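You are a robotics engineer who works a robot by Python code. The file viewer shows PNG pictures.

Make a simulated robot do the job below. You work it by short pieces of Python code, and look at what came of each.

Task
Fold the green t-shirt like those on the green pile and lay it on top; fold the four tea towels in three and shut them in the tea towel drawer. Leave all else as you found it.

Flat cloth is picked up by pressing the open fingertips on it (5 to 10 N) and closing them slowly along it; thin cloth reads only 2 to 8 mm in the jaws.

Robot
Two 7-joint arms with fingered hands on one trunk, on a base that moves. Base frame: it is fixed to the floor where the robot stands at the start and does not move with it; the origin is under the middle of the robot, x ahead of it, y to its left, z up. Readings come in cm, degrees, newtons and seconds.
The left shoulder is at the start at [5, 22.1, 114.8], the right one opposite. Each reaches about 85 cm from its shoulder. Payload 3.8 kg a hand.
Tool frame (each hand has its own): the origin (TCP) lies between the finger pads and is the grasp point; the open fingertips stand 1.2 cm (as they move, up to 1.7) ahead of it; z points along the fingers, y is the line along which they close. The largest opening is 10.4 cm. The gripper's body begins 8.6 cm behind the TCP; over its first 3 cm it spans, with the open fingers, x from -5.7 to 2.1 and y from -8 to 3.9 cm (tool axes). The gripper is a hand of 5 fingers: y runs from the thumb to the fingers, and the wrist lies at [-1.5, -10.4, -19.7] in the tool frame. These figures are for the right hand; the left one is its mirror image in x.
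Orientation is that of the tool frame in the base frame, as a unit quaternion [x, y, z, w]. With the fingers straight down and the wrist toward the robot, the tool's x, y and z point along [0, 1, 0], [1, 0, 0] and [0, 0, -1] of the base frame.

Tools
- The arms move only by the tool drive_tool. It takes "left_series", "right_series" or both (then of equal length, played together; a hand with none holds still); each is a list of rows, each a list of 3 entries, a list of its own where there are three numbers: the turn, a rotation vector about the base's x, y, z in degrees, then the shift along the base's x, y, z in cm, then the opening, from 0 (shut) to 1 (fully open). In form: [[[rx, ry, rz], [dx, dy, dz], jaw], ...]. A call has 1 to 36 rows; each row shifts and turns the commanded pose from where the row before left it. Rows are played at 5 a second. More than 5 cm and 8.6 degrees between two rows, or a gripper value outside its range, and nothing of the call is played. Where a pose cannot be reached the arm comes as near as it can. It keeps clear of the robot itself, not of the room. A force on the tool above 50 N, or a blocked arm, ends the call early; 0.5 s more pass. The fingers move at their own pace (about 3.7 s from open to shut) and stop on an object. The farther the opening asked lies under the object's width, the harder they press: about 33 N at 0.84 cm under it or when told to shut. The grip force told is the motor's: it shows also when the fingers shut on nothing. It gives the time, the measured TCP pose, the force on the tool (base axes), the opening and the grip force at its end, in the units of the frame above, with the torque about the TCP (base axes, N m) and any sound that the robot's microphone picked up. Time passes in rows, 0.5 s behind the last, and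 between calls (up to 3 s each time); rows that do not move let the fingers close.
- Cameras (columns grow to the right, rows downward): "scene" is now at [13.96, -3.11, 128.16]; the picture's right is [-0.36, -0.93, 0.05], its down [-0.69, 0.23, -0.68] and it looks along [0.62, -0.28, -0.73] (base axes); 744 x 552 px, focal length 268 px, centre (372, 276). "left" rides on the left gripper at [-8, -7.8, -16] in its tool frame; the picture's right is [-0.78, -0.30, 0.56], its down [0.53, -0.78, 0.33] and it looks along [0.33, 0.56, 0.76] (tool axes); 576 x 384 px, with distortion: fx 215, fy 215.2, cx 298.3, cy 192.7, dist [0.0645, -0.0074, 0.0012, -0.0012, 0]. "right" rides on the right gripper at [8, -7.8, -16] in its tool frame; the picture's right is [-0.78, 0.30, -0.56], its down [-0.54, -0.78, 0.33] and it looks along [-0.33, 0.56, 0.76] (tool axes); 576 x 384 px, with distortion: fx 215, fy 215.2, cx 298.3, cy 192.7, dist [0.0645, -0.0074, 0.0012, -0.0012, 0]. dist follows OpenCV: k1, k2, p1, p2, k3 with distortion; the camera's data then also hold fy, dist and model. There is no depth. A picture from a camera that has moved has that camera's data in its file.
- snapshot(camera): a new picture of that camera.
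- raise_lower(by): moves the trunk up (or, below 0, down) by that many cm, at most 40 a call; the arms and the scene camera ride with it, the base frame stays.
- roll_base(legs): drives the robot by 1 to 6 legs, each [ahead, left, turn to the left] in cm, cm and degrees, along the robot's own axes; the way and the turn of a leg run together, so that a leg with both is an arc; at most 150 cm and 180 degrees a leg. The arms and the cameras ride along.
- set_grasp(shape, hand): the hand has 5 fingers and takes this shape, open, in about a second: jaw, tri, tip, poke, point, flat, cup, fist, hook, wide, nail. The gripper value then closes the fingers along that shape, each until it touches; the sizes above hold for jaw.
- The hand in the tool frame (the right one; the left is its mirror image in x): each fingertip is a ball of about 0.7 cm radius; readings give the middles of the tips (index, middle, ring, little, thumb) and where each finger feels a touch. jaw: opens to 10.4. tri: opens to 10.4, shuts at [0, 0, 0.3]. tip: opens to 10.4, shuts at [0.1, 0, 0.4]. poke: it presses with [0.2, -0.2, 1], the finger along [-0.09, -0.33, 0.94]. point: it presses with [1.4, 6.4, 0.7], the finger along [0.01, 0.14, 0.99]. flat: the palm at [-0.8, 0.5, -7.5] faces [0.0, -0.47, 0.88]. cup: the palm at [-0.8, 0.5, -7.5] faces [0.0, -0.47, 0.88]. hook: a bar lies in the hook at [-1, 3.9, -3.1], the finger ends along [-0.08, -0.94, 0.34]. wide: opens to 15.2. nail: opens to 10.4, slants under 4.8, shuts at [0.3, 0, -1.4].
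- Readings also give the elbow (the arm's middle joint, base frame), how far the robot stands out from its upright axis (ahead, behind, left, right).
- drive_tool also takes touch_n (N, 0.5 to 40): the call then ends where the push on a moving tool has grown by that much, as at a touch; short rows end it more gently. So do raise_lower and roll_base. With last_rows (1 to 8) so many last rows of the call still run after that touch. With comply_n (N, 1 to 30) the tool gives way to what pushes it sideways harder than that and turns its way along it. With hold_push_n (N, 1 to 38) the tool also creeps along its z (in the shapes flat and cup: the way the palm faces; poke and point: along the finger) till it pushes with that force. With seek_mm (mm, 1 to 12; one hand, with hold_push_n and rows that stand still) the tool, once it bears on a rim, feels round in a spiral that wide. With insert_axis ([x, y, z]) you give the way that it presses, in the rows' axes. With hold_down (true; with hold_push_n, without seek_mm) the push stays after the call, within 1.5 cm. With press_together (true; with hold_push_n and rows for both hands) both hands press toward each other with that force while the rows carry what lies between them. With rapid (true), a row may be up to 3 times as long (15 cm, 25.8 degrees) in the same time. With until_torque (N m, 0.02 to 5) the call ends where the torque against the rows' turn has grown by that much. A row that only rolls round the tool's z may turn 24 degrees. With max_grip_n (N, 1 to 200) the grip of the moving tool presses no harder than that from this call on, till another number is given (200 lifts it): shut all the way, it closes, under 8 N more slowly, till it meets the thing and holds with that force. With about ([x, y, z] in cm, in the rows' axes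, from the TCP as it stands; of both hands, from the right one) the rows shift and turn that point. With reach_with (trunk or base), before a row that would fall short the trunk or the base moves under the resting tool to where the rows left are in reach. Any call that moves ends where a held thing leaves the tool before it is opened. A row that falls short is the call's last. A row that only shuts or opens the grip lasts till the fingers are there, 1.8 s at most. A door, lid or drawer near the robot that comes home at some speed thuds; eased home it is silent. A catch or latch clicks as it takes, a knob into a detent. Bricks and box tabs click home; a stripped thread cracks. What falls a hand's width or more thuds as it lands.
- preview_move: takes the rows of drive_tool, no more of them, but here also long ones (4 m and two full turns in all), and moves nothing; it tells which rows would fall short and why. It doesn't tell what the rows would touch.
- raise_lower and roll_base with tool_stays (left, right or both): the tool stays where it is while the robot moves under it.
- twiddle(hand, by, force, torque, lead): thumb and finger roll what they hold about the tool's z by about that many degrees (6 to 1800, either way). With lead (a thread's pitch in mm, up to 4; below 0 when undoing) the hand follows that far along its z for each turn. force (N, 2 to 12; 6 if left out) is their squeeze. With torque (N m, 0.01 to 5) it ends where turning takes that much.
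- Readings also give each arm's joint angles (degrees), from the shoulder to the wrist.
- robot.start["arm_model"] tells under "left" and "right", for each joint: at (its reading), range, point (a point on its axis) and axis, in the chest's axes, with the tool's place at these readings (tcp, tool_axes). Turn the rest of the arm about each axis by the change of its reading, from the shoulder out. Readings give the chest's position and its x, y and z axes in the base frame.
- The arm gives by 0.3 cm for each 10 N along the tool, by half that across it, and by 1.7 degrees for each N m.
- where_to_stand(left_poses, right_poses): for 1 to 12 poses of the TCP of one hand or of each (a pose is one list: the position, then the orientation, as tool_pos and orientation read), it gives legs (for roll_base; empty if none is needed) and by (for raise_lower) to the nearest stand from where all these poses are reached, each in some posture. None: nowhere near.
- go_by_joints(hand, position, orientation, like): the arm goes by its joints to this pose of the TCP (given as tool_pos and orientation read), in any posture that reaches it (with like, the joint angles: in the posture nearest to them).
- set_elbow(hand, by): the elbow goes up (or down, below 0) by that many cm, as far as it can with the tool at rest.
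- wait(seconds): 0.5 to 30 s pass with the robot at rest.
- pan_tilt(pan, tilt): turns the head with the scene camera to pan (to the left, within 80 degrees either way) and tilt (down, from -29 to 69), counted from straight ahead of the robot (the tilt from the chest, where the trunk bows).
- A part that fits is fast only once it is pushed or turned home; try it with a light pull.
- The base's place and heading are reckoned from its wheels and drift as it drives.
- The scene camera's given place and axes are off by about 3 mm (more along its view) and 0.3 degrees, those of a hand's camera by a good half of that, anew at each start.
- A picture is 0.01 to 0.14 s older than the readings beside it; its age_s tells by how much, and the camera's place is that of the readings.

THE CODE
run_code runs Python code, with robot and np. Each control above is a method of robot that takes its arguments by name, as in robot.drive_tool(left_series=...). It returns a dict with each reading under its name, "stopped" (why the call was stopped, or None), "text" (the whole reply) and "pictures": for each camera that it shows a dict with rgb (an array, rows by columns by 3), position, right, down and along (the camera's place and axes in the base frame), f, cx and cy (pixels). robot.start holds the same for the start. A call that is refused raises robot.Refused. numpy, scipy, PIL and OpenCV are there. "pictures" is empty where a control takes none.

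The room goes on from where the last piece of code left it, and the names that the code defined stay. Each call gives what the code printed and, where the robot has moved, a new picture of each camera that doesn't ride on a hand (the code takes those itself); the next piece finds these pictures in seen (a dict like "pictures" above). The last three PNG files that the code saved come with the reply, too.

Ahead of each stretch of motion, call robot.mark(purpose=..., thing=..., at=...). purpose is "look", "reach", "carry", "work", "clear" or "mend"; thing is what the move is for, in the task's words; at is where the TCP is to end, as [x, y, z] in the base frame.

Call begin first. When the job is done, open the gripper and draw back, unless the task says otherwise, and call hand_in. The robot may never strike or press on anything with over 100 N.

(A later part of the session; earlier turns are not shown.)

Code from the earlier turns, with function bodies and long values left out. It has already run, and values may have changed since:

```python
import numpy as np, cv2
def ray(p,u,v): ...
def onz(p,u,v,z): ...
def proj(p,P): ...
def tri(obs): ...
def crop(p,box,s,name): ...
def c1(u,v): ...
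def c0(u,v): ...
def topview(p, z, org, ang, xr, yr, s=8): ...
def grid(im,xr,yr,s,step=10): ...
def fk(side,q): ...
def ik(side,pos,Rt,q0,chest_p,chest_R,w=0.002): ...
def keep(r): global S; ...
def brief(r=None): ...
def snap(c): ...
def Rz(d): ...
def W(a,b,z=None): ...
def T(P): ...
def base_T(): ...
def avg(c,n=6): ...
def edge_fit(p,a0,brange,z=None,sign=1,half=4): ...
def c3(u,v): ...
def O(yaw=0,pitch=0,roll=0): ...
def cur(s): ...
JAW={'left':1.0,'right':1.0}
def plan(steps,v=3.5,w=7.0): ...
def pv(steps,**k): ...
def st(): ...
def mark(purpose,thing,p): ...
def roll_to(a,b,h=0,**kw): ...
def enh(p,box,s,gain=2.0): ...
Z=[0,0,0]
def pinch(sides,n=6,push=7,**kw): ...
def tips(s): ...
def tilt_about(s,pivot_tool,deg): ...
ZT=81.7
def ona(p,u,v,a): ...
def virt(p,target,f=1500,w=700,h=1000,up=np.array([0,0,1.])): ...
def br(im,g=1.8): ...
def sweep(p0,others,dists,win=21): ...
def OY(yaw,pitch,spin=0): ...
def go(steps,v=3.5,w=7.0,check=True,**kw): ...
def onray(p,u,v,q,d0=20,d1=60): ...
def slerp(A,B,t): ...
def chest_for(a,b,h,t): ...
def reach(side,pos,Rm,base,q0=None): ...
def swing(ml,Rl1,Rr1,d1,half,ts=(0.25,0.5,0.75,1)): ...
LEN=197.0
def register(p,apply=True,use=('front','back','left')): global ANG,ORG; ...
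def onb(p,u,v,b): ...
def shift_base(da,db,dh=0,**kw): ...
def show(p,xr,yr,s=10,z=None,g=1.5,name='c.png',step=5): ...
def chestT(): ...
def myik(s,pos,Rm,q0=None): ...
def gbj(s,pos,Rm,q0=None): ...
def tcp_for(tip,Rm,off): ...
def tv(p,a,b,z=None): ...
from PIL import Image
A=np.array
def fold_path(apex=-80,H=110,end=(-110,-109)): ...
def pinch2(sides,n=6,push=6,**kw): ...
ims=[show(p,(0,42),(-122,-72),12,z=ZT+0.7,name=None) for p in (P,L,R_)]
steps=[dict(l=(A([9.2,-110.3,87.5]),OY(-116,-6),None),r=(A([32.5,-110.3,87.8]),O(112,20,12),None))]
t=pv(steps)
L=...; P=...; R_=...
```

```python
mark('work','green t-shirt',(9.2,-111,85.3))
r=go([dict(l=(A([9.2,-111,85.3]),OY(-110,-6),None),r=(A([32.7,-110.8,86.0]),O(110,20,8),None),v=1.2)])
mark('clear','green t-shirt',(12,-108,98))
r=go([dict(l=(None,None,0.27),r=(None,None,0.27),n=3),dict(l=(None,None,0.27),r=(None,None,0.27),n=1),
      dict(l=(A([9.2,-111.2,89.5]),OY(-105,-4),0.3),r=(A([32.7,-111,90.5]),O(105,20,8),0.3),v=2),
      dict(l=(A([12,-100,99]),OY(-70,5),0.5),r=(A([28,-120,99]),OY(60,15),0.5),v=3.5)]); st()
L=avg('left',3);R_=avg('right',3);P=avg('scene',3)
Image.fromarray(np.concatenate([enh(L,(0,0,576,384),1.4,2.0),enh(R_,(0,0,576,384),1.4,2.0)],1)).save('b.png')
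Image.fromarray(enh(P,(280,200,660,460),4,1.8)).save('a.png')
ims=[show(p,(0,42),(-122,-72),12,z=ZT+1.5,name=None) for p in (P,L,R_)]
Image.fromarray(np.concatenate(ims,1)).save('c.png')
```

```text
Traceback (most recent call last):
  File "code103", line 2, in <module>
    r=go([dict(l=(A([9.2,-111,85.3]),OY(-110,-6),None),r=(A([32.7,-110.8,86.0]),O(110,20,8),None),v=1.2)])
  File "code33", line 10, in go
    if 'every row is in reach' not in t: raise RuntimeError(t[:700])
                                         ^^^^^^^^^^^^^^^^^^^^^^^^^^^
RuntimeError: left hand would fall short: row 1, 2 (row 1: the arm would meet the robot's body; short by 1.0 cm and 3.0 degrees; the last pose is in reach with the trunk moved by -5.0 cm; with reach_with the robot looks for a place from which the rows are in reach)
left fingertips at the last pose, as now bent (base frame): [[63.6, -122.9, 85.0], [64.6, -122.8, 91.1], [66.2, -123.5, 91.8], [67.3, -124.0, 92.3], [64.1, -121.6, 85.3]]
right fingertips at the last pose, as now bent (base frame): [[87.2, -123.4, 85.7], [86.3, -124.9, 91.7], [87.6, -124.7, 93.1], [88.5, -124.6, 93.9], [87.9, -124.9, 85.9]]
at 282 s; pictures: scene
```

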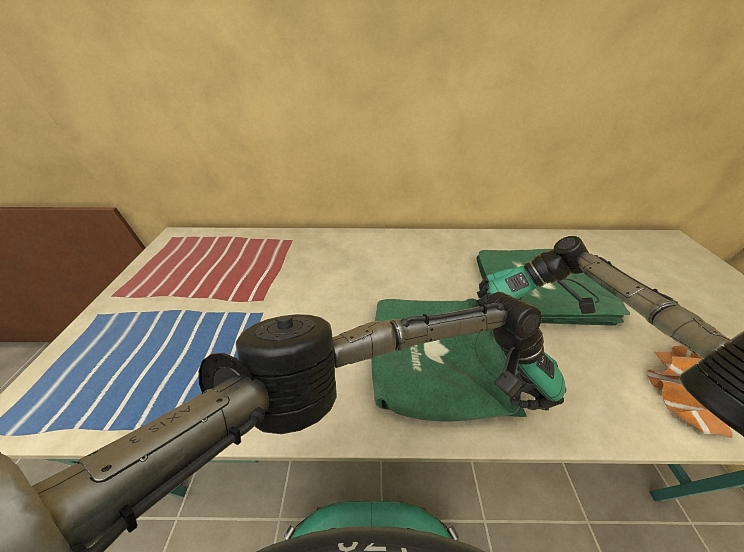

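```python
mark('work','green t-shirt',(9.3,-110.3,85.4))
keep(robot.raise_lower(by=-2))
mark('clear','green t-shirt',(16,-98,99))
r=go([dict(l=(None,None,0.27),r=(None,None,0.27),n=3),dict(l=(None,None,0.27),r=(None,None,0.27),n=1),
      dict(l=(A([9.4,-110,89.5]),OY(-108,-4),0.3),r=(A([32.5,-110.4,90.5]),O(106,20,10),0.3),v=2),
      dict(l=(A([20,-92,98]),OY(-55,5),0.5),r=(A([24,-124,97]),OY(55,12),0.5),v=3.5)]); st()
L=avg('left',3);R_=avg('right',3);P=avg('scene',3)
Image.fromarray(np.concatenate([enh(L,(0,0,576,384),1.4,2.0),enh(R_,(0,0,576,384),1.4,2.0)],1)).save('b.png')
Image.fromarray(enh(P,(280,200,660,460),4,1.8)).save('a.png')
ims=[show(p,(0,42),(-122,-72),12,z=ZT+1.5,name=None) for p in (P,L,R_)]
Image.fromarray(np.concatenate(ims,1)).save('c.png')
```

```text
t 286.7 stopped: None base [-22.3 -82.1   0.5] chest [-24.1 -82.2 125.6] pitch 2.6 trunk [-32.6, 13.0]
  left [ 20.  -91.9  98. ] y [ 0.57 -0.82  0.08] z [ 0.05 -0.07 -1.  ] F [-0.2  0.1 -0.3] w 5.01 g 0.0 q [67, 26, -78, 108, 50, -58, 27] elb [  5. -50. 114.]
  right [  24.1 -123.9   97. ] y [0.56 0.8  0.21] z [ 0.13  0.17 -0.98] F [-0.4  0.9 -0.2] w 5.01 g 0.0 q [11, 54, 10, 84, 96, -80, -65] elb [ -15. -128.  109.]
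   left joints allow a turn about the tool's z of [180.0, -150.0]
   right joints allow a turn about the tool's z of [210.0, -120.0]
at 287 s; pictures: scene, b.png, a.png, c.png
```

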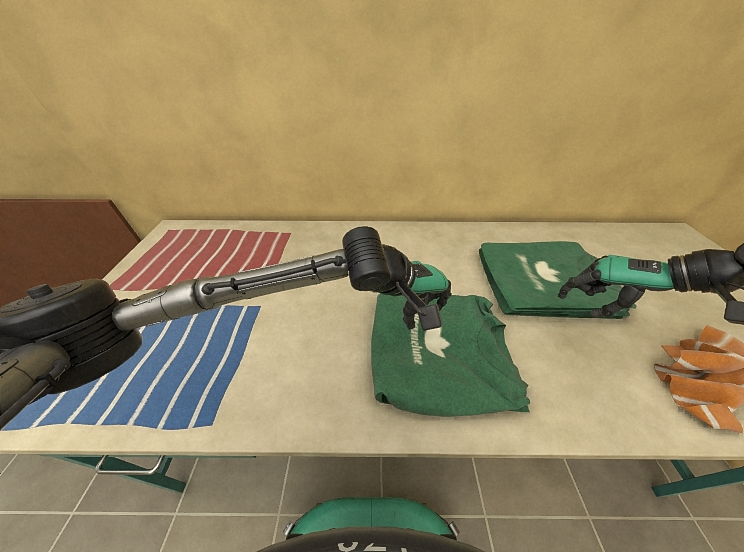

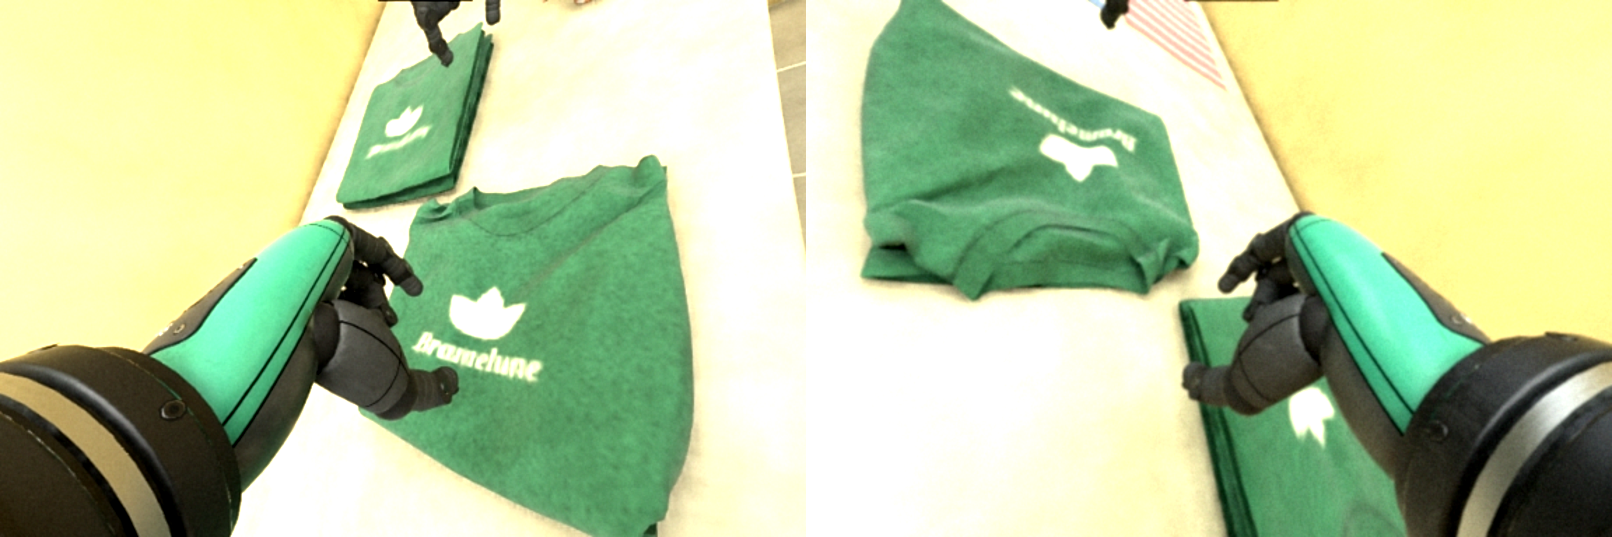

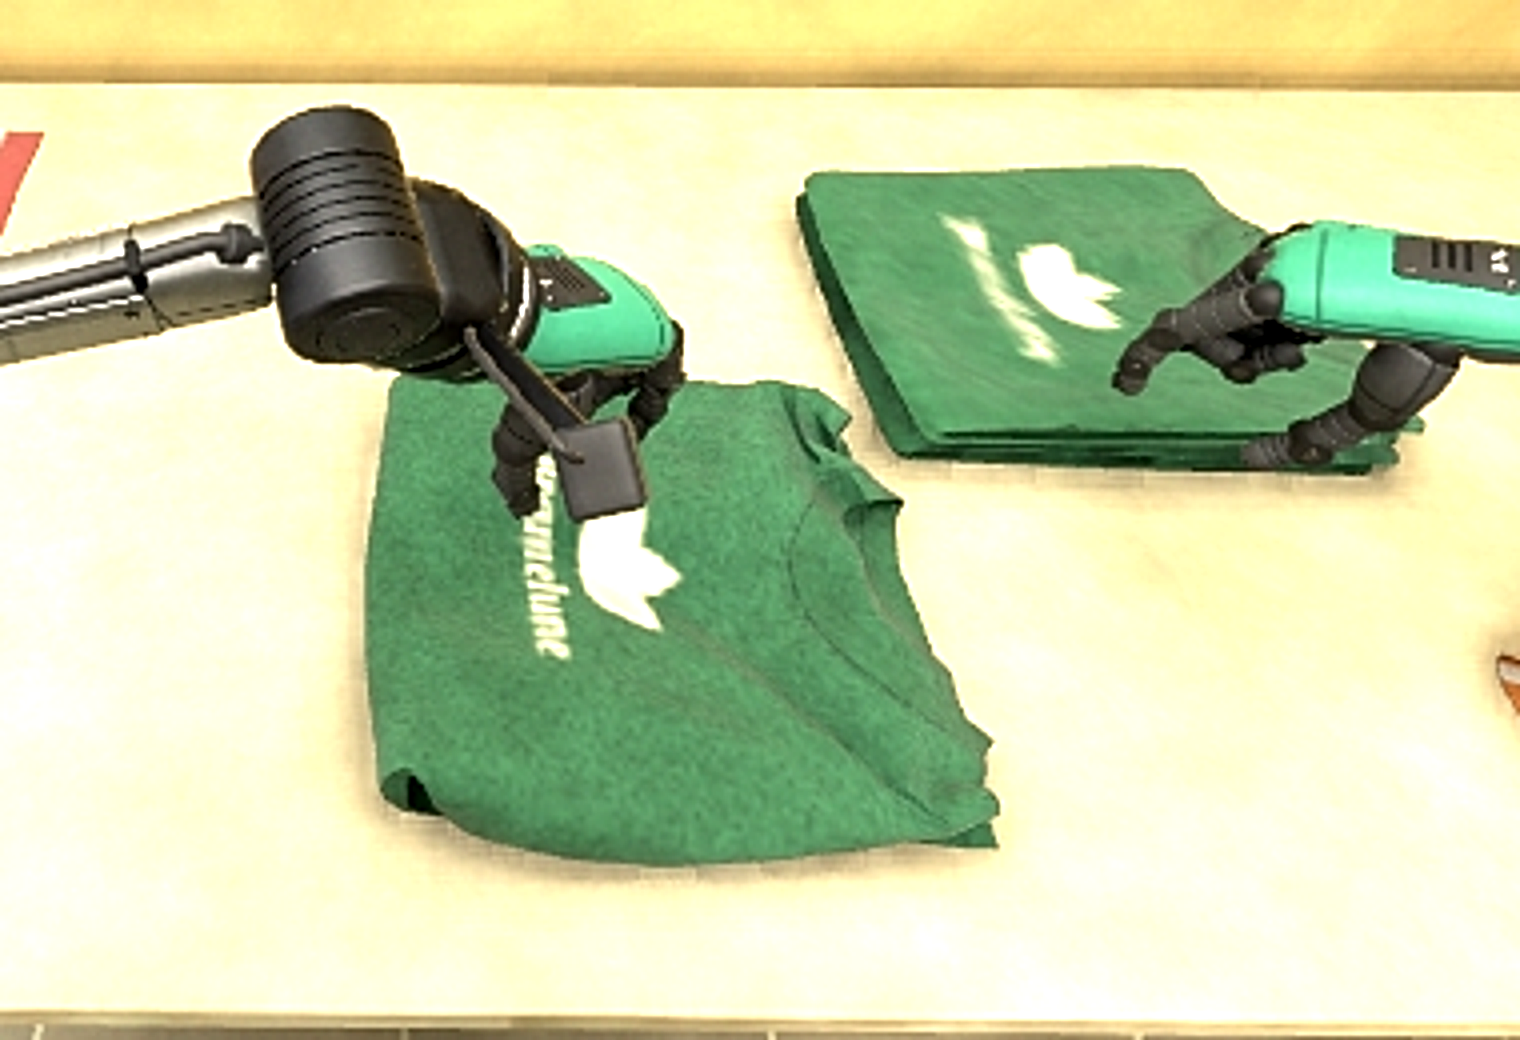

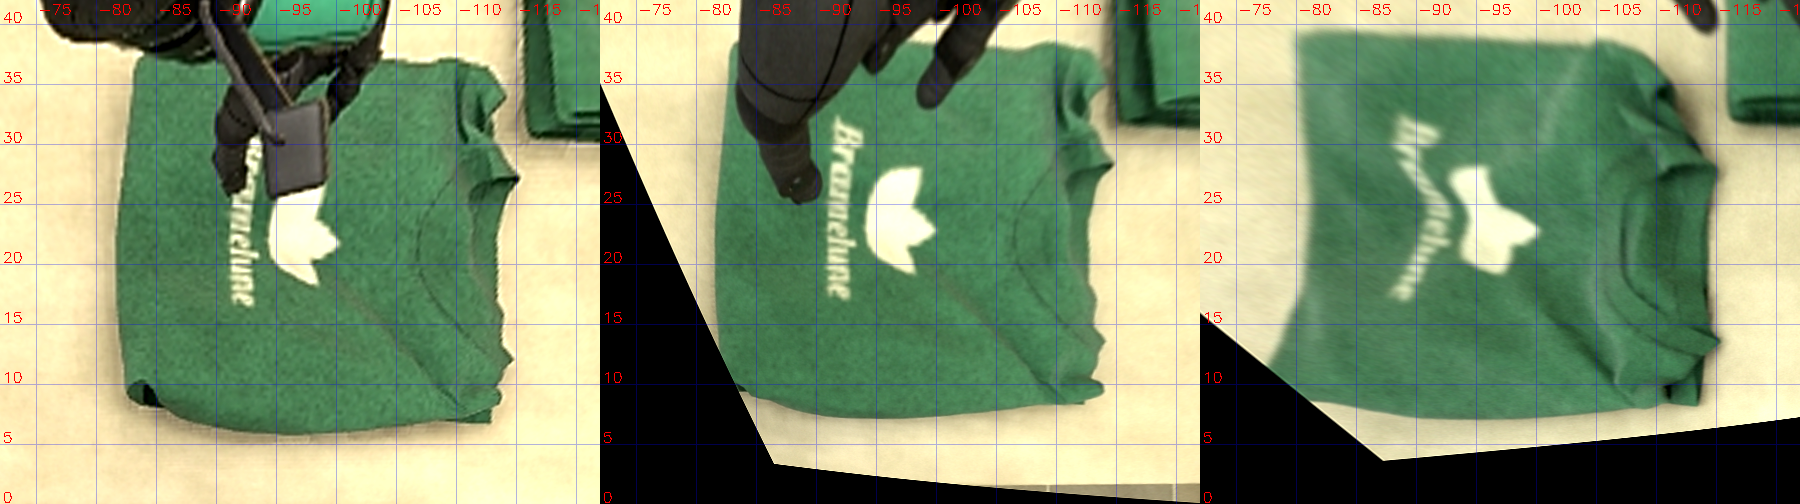

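```python
Pfold=P
for base in [(-23,-110,-8,9),(-24,-115,-12,9),(-23,-118,-15,9)]:
    print(base)
    for pl,pr,Rl,Rr in [((32.7,-108.8,83),(9.2,-111.5,83),OY(-38,-8),OY(55,12)),((38,-100,105),(14.5,-100,105),OY(-38,10),OY(55,5)),((45,-98,122),(21.5,-98,122),OY(-35,25),OY(55,15))]:
        print('  L',reach('left',np.array(pl),Rl,base),'  R',reach('right',np.array(pr),Rr,base))
for base in [(-22,-135,-15,3),(-22,-138,-20,3),(-22,-132,-20,0),(-22,-135,-25,0)]:
    print(base)
    for pl,pr,Rl,Rr in [((55.5,-118,120),(32,-118,120),OY(-30,35),OY(55,20)),((55.5,-133,106),(32,-133,106),OY(-30,25),OY(55,20)),((55.5,-145,89),(32,-145,89),OY(-30,15),OY(55,20))]:
        print('  L',reach('left',np.array(pl),Rl,base),'  R',reach('right',np.array(pr),Rr,base))
```

```text
(-23, -110, -8, 9)
  L ([42, 24, -47, 80, 39, -65, 7], np.float64(0.0), [3.0, -81.0, 104.0], [28.0, -103.0, 104.0])   R ([22, 41, -62, 120, 33, -42, 3], np.float64(0.0), [-17.0, -151.0, 102.0], [2.0, -124.0, 100.0])
  L ([49, 41, -32, 97, 57, -68, 1], np.float64(0.0), [3.0, -73.0, 110.0], [28.0, -90.0, 123.0])   R ([55, 9, -59, 114, 45, -83, 18], np.float64(0.0), [-0.0, -138.0, 107.0], [9.0, -111.0, 124.0])
  L ([66, 36, -25, 84, 60, -69, -4], np.float64(0.0), [8.0, -76.0, 115.0], [31.0, -87.0, 135.0])   R ([74, 0, -47, 98, 56, -83, 14], np.float64(0.0), [5.0, -134.0, 117.0], [14.0, -111.0, 138.0])
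(-24, -115, -12, 9)
  L ([38, 35, -42, 85, 44, -63, 5], np.float64(0.0), [2.0, -82.0, 105.0], [28.0, -103.0, 104.0])   R ([26, 28, -67, 113, 30, -46, 2], np.float64(0.0), [-17.0, -151.0, 100.0], [2.0, -124.0, 100.0])
  L ([42, 52, -23, 98, 64, -66, -3], np.float64(0.0), [1.0, -75.0, 111.0], [28.0, -90.0, 123.0])   R ([57, -4, -62, 102, 42, -81, 16], np.float64(0.0), [-2.0, -138.0, 108.0], [9.0, -111.0, 124.0])
  L ([62, 45, -18, 84, 65, -70, -9], np.float64(0.0), [6.0, -78.0, 115.0], [31.0, -87.0, 135.0])   R ([76, -13, -49, 85, 52, -80, 11], np.float64(0.0), [2.0, -134.0, 118.0], [14.0, -111.0, 138.0])
(-23, -118, -15, 9)
  L ([32, 44, -39, 92, 48, -61, 6], np.float64(0.0), [2.0, -82.0, 106.0], [28.0, -103.0, 104.0])   R ([27, 22, -70, 110, 27, -48, 3], np.float64(0.0), [-17.0, -151.0, 99.0], [2.0, -124.0, 100.0])
  L ([30, 61, -13, 103, 71, -63, -5], np.float64(0.0), [1.0, -75.0, 112.0], [28.0, -90.0, 123.0])   R ([57, -11, -65, 97, 39, -81, 16], np.float64(0.0), [-2.0, -138.0, 108.0], [9.0, -111.0, 124.0])
  L ([54, 53, -11, 89, 70, -70, -10], np.float64(0.0), [6.0, -79.0, 115.0], [31.0, -87.0, 135.0])   R ([77, -20, -50, 80, 49, -78, 11], np.float64(0.0), [2.0, -135.0, 119.0], [14.0, -111.0, 138.0])
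(-22, -135, -15, 3)
  L ([70, 43, -17, 73, 62, -59, -13], np.float64(0.0), [13.0, -102.0, 111.0], [39.0, -107.0, 130.0])   R ([89, -21, -43, 62, 57, -70, -2], np.float64(0.0), [5.0, -152.0, 117.0], [24.0, -132.0, 135.0])
  L ([66, 29, -31, 72, 44, -54, 3], np.float64(0.0), [14.0, -108.0, 107.0], [41.0, -123.0, 119.0])   R ([64, 5, -44, 89, 61, -68, -12], np.float64(0.0), [1.0, -165.0, 104.0], [24.0, -147.0, 121.0])
  L ([69, 6, -38, 37, 34, -40, 2], np.float64(0.0), [14.0, -120.0, 107.0], [43.0, -136.0, 105.0])   R ([45, 18, -39, 86, 70, -59, -38], np.float64(0.0), [-7.0, -170.0, 97.0], [24.0, -159.0, 104.0])
(-22, -138, -20, 3)
  L ([63, 52, -9, 76, 67, -61, -15], np.float64(0.0), [13.0, -103.0, 110.0], [39.0, -107.0, 130.0])   R ([120, -21, -88, 48, 115, -43, -5], np.float64(0.1), [1.0, -156.0, 128.0], [24.0, -133.0, 135.0])
  L ([59, 41, -26, 79, 49, -55, 3], np.float64(0.0), [14.0, -108.0, 106.0], [41.0, -123.0, 119.0])   R ([66, -5, -47, 81, 59, -67, -13], np.float64(0.0), [0.0, -164.0, 105.0], [24.0, -147.0, 121.0])
  L ([61, 20, -36, 55, 35, -45, 7], np.float64(0.0), [15.0, -119.0, 104.0], [43.0, -136.0, 105.0])   R ([48, 9, -43, 80, 67, -58, -39], np.float64(0.0), [-7.0, -170.0, 98.0], [24.0, -159.0, 104.0])
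(-22, -132, -20, 0)
  L ([71, 48, -15, 79, 60, -63, -6], np.float64(0.0), [15.0, -99.0, 108.0], [39.0, -107.0, 130.0])   R ([98, -21, -46, 58, 68, -69, -4], np.float64(0.0), [4.0, -152.0, 117.0], [24.0, -132.0, 135.0])
  L ([67, 34, -29, 78, 42, -60, 9], np.float64(0.0), [17.0, -106.0, 104.0], [41.0, -123.0, 119.0])   R ([69, 1, -42, 86, 64, -72, -15], np.float64(0.0), [1.0, -162.0, 103.0], [24.0, -147.0, 121.0])
  L ([68, 13, -38, 51, 30, -48, 11], np.float64(0.0), [16.0, -117.0, 102.0], [43.0, -136.0, 105.0])   R ([50, 14, -38, 84, 72, -64, -40], np.float64(0.0), [-7.0, -167.0, 95.0], [24.0, -159.0, 104.0])
(-22, -135, -25, 0)
  L ([63, 58, -6, 82, 66, -64, -8], np.float64(0.0), [15.0, -101.0, 108.0], [39.0, -107.0, 130.0])   R ([127, -21, -90, 49, 127, -43, -11], np.float64(0.8), [-1.0, -155.0, 128.0], [23.0, -133.0, 135.0])
  L ([60, 46, -23, 85, 47, -60, 9], np.float64(0.0), [17.0, -106.0, 104.0], [41.0, -123.0, 119.0])   R ([71, -9, -45, 78, 62, -71, -16], np.float64(0.0), [-0.0, -162.0, 104.0], [24.0, -147.0, 121.0])
  L ([60, 26, -34, 65, 32, -52, 14], np.float64(0.0), [17.0, -116.0, 100.0], [43.0, -136.0, 105.0])   R ([53, 5, -42, 78, 69, -63, -41], np.float64(0.0), [-7.0, -167.0, 96.0], [24.0, -159.0, 104.0])
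at 287 s; pictures: none, as the robot has not moved
```

```python
mark('reach','green t-shirt',(32.7,-108.8,90))
r=roll_to(-23,-110,-9,tool_stays='both'); print(r['stopped'])
register(avg('scene',3),use=('front','back','left','right')); st()
r=go([dict(l=(A([32.7,-108.8,89.5]),OY(-38,-6),0.55),r=(A([9.2,-111.5,89.5]),OY(55,12),0.5))]); st()
L=avg('left',3);R_=avg('right',3);P=avg('scene',3)
Image.fromarray(np.concatenate([enh(L,(100,60,500,384),2,2.0),enh(R_,(100,60,500,384),2,2.0)],1)).save('b.png')
ims=[show(p,(0,45),(-125,-95),18,z=ZT+1.5,name=None) for p in (P,L,R_)]
Image.fromarray(np.concatenate(ims,1)).save('c.png')
```

```text
None
reg [-0.68 -3.85] deg 0.28 {'r': (15, 0.01), 'b': (62, 0.1), 'f': (42, -0.31)}
t 293.3 stopped: None base [ -23.3 -106.6   -8.9] chest [ -24.5 -106.3  125.4] pitch 2.7 trunk [-32.5, 13.1]
  left [ 20.2 -88.4  97.9] y [ 0.57 -0.82  0.09] z [ 0.05 -0.07 -1.  ] F [ 0.1  0.  -0.5] w 5.01 g 0.1 q [58, 90, -71, 126, 91, -36, -16] elb [-10. -57. 124.]
  right [  24.4 -120.3   97. ] y [0.56 0.8  0.21] z [ 0.12  0.17 -0.98] F [-0.1  0.9  0.2] w 5.01 g 0.1 q [31, 29, -28, 104, 65, -70, -30] elb [ -12. -144.  103.]
t 295.5 stopped: None base [ -23.3 -106.6   -8.9] chest [ -24.5 -106.3  125.4] pitch 2.7 trunk [-32.5, 13.1]
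  left [  32.7 -108.8   89.6] y [ 0.78 -0.61 -0.1 ] z [-0.08  0.07 -0.99] F [ 0.2 -0.3 -0.8] w 5.73 g 0.0 q [64, 32, -76, 85, 54, -58, 26] elb [  8. -76. 113.]
  right [   9.2 -111.5   89.6] y [0.56 0.8  0.21] z [ 0.12  0.17 -0.98] F [-0.3  0.4 -0.7] w 5.01 g 0.1 q [5, 34, -36, 128, 42, -59, -17] elb [ -23. -144.  100.]
   left joints allow a turn about the tool's z of [80.0, -120.0]
   right joints allow a turn about the tool's z of [60.0, -210.0]
at 295 s; pictures: scene, b.png, c.png
```

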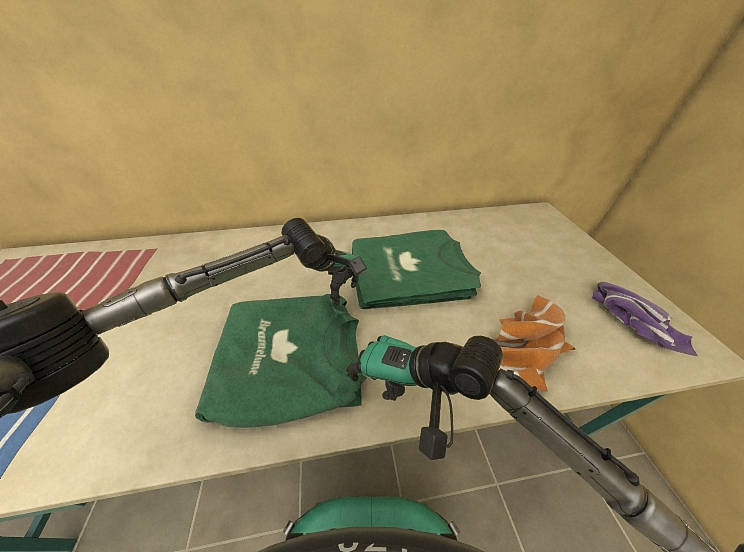

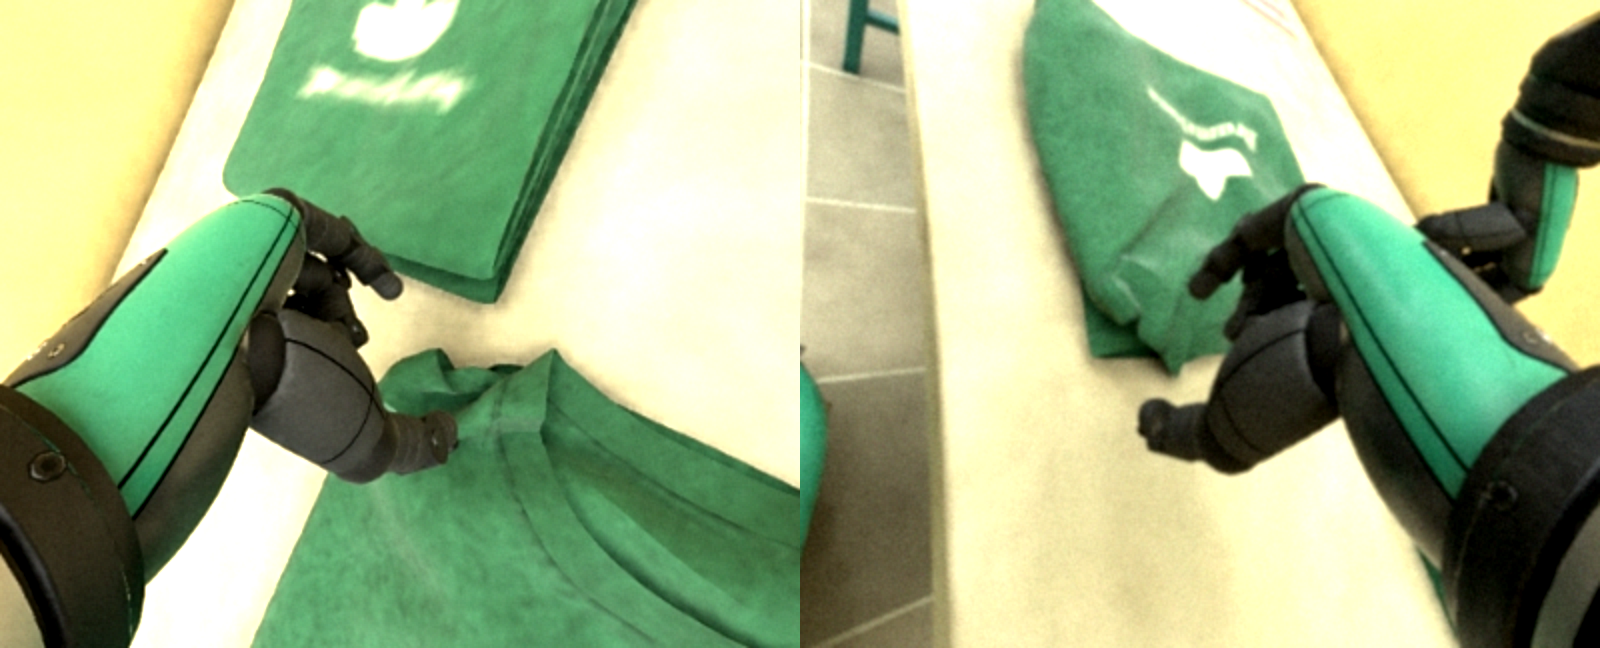

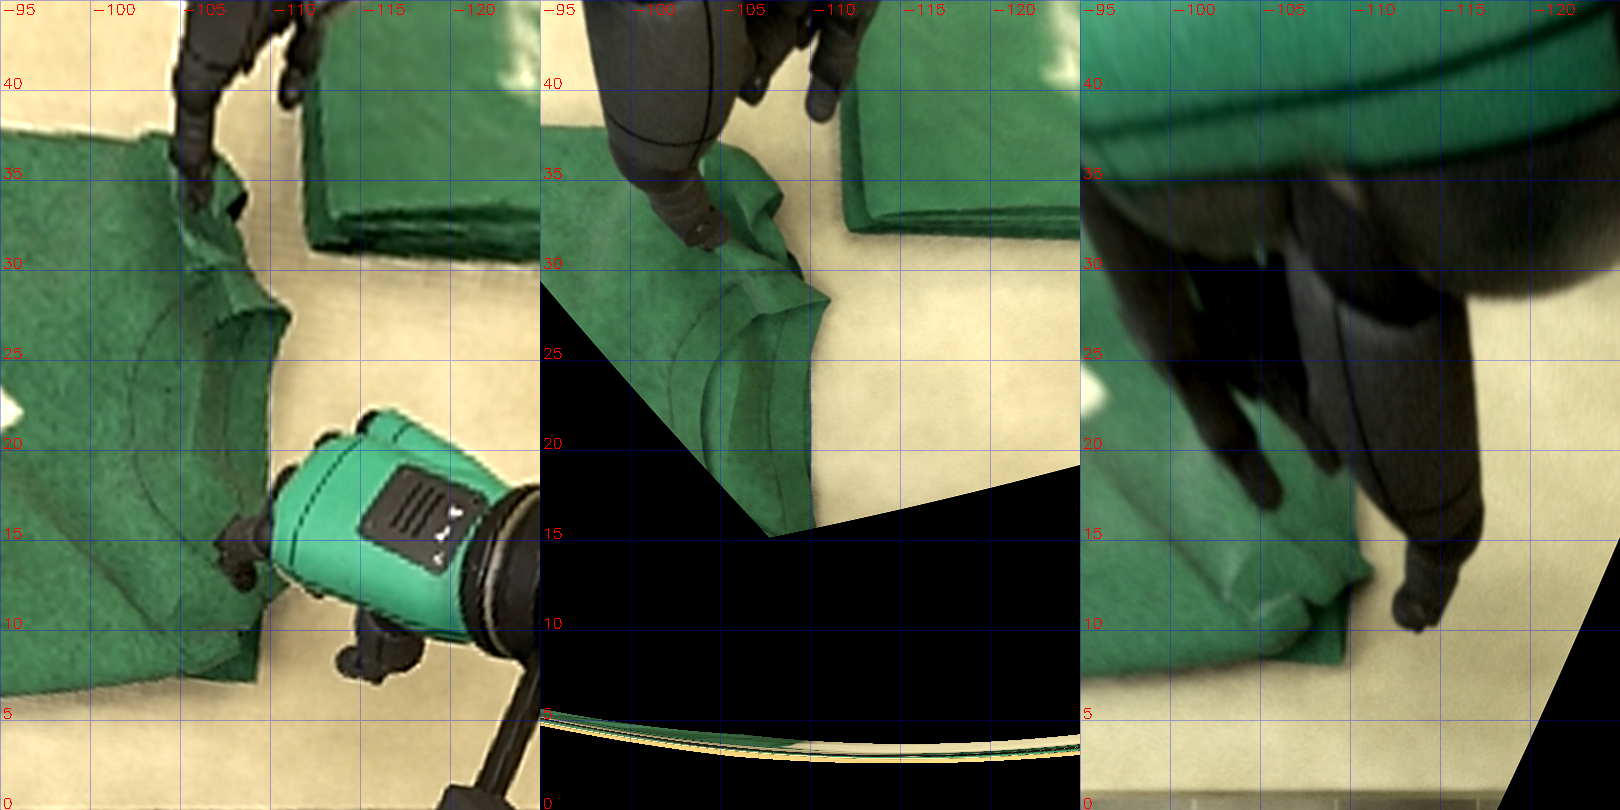

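```python
ORG=W(0,3.75); LEN+=3.75; print(LEN); st()
# far shoulder tip, near shoulder corner by triangulation
def tvq(p,a,b,z): return (p,)+tv(p,a,b-3.75,z)
z=ZT+1.5
for nm,obs in [('far shoulder tip',[tvq(P,34.2,-108.7,z),tvq(L,34.1,-108.5,z)]),('far peak',[tvq(P,27.3,-111.1,z),tvq(L,28.3,-111.1,z)]),('near hem',[tvq(P,7.1,-109.3,z),tvq(R_,8.2,-109.6,z)]),('pile corner',[tvq(P,31.2,-112.2,z),tvq(L,32.1,-112.1,z)])]:
    X,e=tri(obs); print(nm,T(X).round(1),np.round(e,2))
Image.fromarray(np.concatenate([enh(L,(260,200,420,320),5,2.6),enh(R_,(200,150,360,270),5,2.6)],1)).save('b.png')
Image.fromarray(enh(P,(300,270,400,420),7,2.4)).save('a.png')
```

```text
200.75
t 295.5 stopped: None base [ -23.3 -110.4   -8.9] chest [ -24.5 -110.1  125.4] pitch 2.7 trunk [-32.5, 13.1]
  left [  32.7 -112.5   89.6] y [ 0.78 -0.61 -0.1 ] z [-0.08  0.07 -0.99] F [ 0.2 -0.3 -0.8] w 5.73 g 0.0 q [64, 32, -76, 85, 54, -58, 26] elb [  8. -79. 113.]
  right [   9.2 -115.2   89.6] y [0.56 0.8  0.21] z [ 0.12  0.17 -0.98] F [-0.3  0.4 -0.7] w 5.01 g 0.1 q [5, 34, -36, 128, 42, -59, -17] elb [ -23. -148.  100.]
   left joints allow a turn about the tool's z of [80.0, -120.0]
   right joints allow a turn about the tool's z of [60.0, -210.0]
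far shoulder tip [  33.8 -112.4   83.7] [0.07 0.07]
far peak [  28.8 -114.9   81.2] [0.06 0.06]
near hem [   7.3 -113.3   83.9] [0.52 0.52]
pile corner [  33.  -116.    80.9] [0.09 0.09]
at 295 s; pictures: b.png, a.png
```

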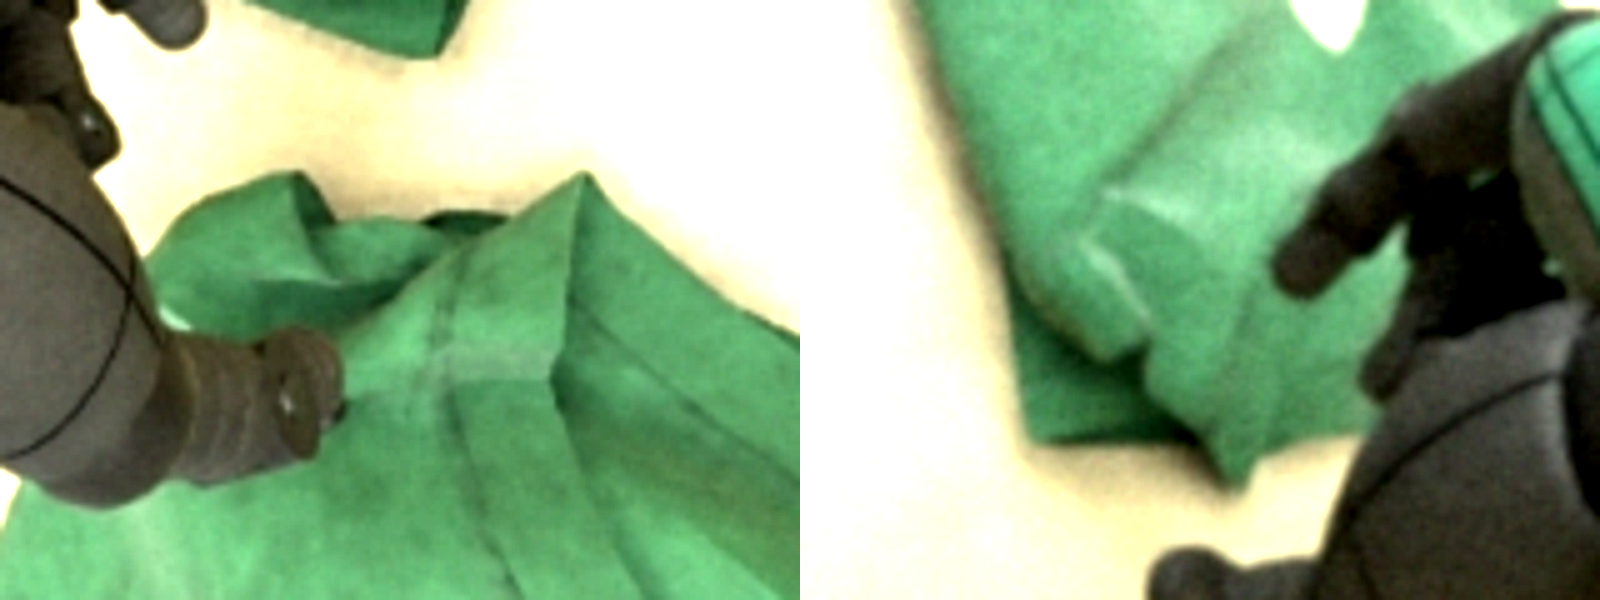

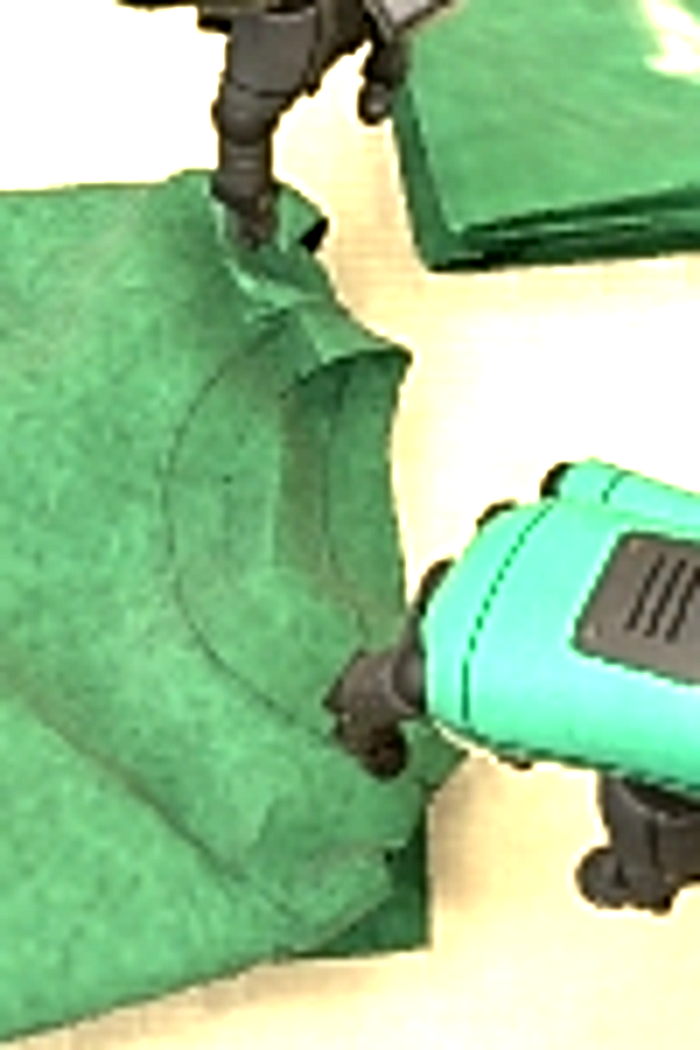

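```python
mark('reach','green t-shirt',(33,-109,83))
r=go([dict(l=(A([33,-109,86.5]),OY(-38,-7),0.58),r=(A([9.3,-111.1,86.5]),OY(55,10),0.55),v=2.5),
      dict(l=(A([33,-109,84.5]),None,None),r=(A([9.3,-111.1,84.5]),None,None),v=1.2),
      dict(l=(A([33,-109,83.7]),None,None),r=(A([9.3,-111.1,83.9]),None,None),v=0.5)])
st(); print(tips('left').round(1)[[0,4]],tips('right').round(1)[[0,4]])
L=avg('left',3);R_=avg('right',3);P=avg('scene',3)
Image.fromarray(np.concatenate([enh(L,(220,130,420,300),4,2.2),enh(R_,(170,130,370,300),4,2.2)],1)).save('b.png')
Image.fromarray(enh(P,(280,260,420,430),6,2.2)).save('a.png')
```

```text
t 297.3 stopped: None base [ -23.3 -110.4   -8.9] chest [ -24.5 -110.1  125.4] pitch 2.7 trunk [-32.5, 13.1]
  left [  33.1 -109.    83.7] y [ 0.78 -0.61 -0.13] z [-0.1   0.08 -0.99] F [0.1 0.5 1.4] w 6.2 g 0.0 q [60, 34, -76, 80, 54, -52, 20] elb [  7. -79. 112.]
  right [   9.3 -111.1   84. ] y [0.57 0.81 0.18] z [ 0.1   0.15 -0.98] F [-0.5  0.5  3. ] w 5.57 g 0.0 q [4, 26, -43, 118, 33, -55, -17] elb [ -23. -144.   98.]
   right_touch [None, None, None, None, [0.24, -4.1, 1.24]]
   left joints allow a turn about the tool's z of [70.0, -110.0]
   right joints allow a turn about the tool's z of [40.0, -210.0]
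[[  35.9 -111.3   82.9]
 [  30.  -106.6   84. ]] [[  11.4 -108.1   84.2]
 [   7.3 -114.    83. ]]
at 297 s; pictures: scene, b.png, a.png
```

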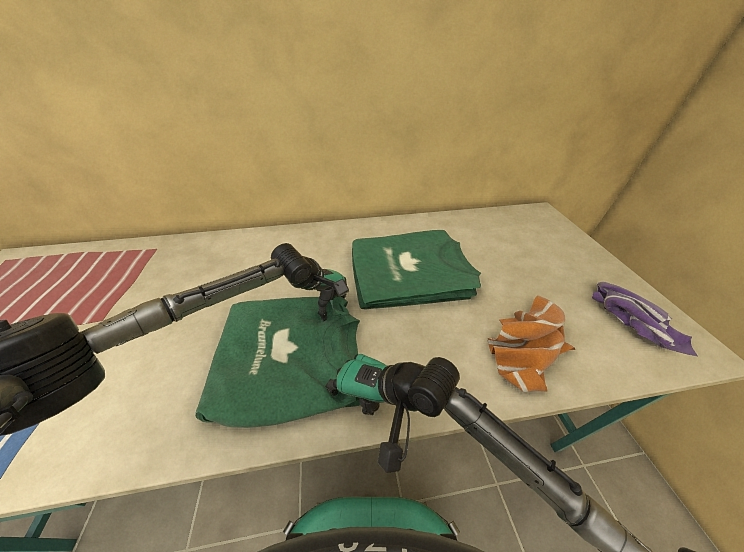

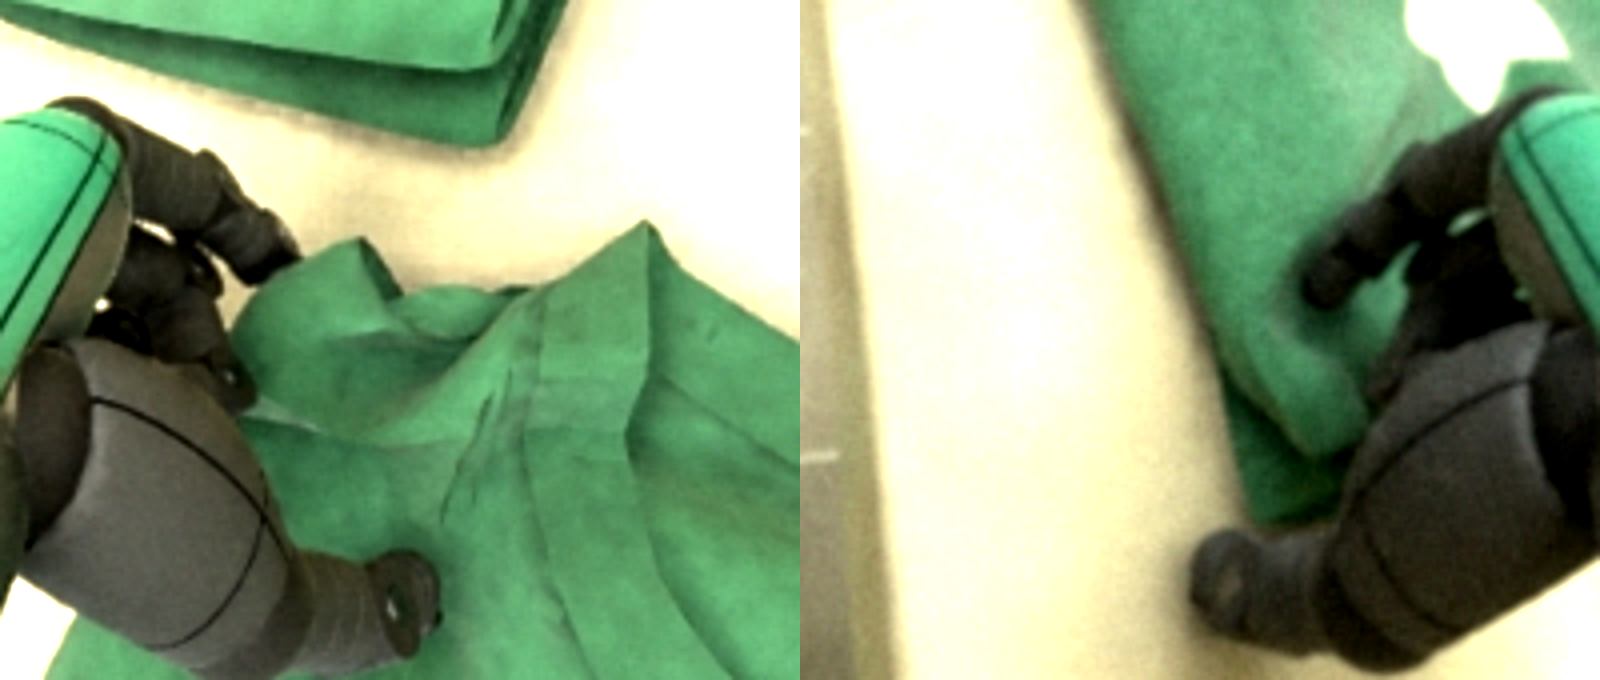

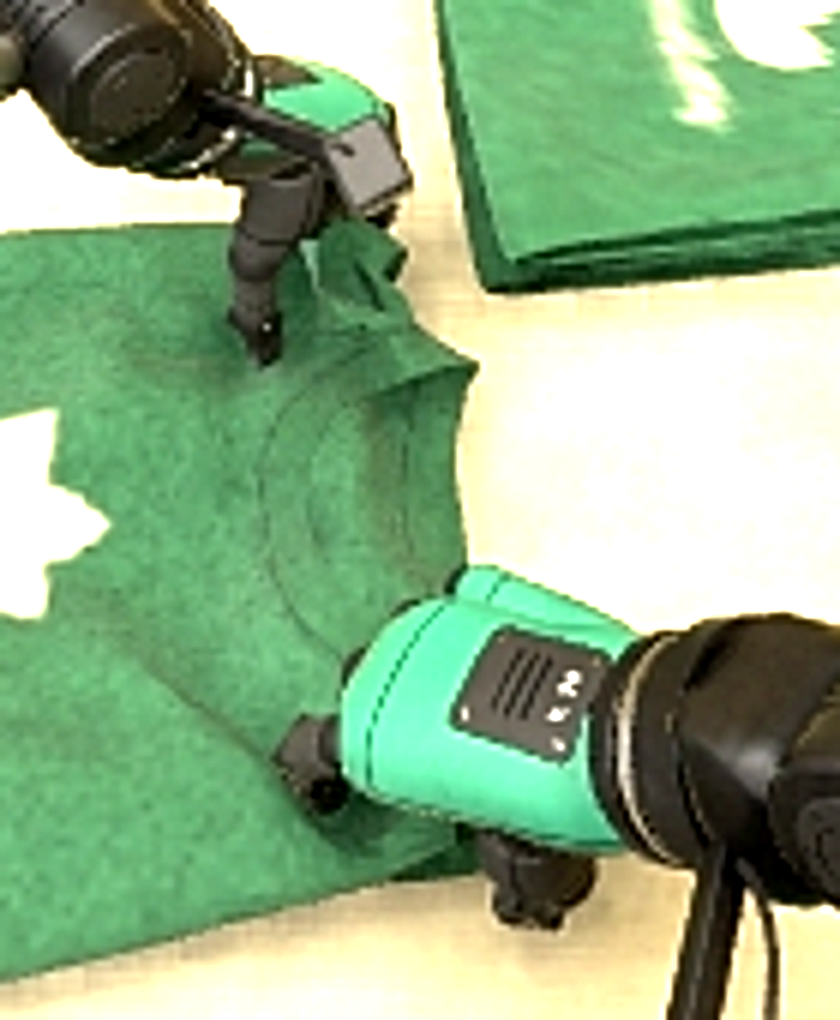

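```python
def pinch3(dz,n=7,push=7,lead=2,**kw):
    "close while sinking by dz[side]"
    for k in range(3):
        o={}
        for s,d in dz.items():
            j=JAW[s]
            o[s+'_series']=[[Z,Z,float(j)]]*(lead if k==0 else 0)+[[Z,[0,0,-d/n],float(max(0,j*(1-(i+1)/n)))] for i in range(n)]+[[Z,Z,0]]*2
        j0={s:JAW[s] for s in dz}
        r=keep(robot.drive_tool(hold_push_n=push,**o,**kw))
        for s in dz: JAW[s]=0.0
        if not r['stopped']: break
        print('pinch stop:',r['stopped'])
        if 'left the tool' not in r['stopped']: break
        for s in dz:
            JAW[s]=max(0,S[s+'_width']/10.4-0.01); dz[s]*=JAW[s]/max(j0[s],1e-3)
        n=max(2,int(round(n*0.6)))
    return r
r=pinch3({'left':0.4,'right':0.35},n=7,push=8)
st(); print(tips('left').round(1)[[0,4]],tips('right').round(1)[[0,4]])
L=avg('left',3);R_=avg('right',3);P=avg('scene',3)
Image.fromarray(np.concatenate([enh(L,(220,130,420,300),4,2.2),enh(R_,(170,130,370,300),4,2.2)],1)).save('b.png')
Image.fromarray(enh(P,(280,260,420,430),6,2.2)).save('a.png')
```

```text
t 304.0 stopped: None base [ -23.3 -110.4   -8.9] chest [ -24.7 -110.1  125.4] pitch 2.6 trunk [-32.5, 13.1]
  left [  32.8 -109.1   83.3] y [ 0.78 -0.61 -0.13] z [-0.1   0.08 -0.99] F [-2.3  1.1  7.9] w 0.95 g 32.9 q [59, 34, -76, 80, 54, -51, 20] elb [  7. -79. 111.]
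  right [   9.2 -111.    83.4] y [0.57 0.8  0.18] z [ 0.1   0.15 -0.98] F [-1.7  0.5  6. ] w 0.0 g 17.5 q [4, 26, -43, 118, 33, -54, -18] elb [ -23. -144.   98.]
   left_mean force [-2.24, 1.09, 8.33]
   right_mean force [-1.44, 0.66, 8.26]
   left joints allow a turn about the tool's z of [70.0, -110.0]
   right joints allow a turn about the tool's z of [40.0, -210.0]
[[  33.6 -109.8   82.9]
 [  32.  -108.4   83.4]] [[   9.5 -110.4   83. ]
 [   9.1 -111.    83. ]]
at 305 s; pictures: scene, b.png, a.png
```

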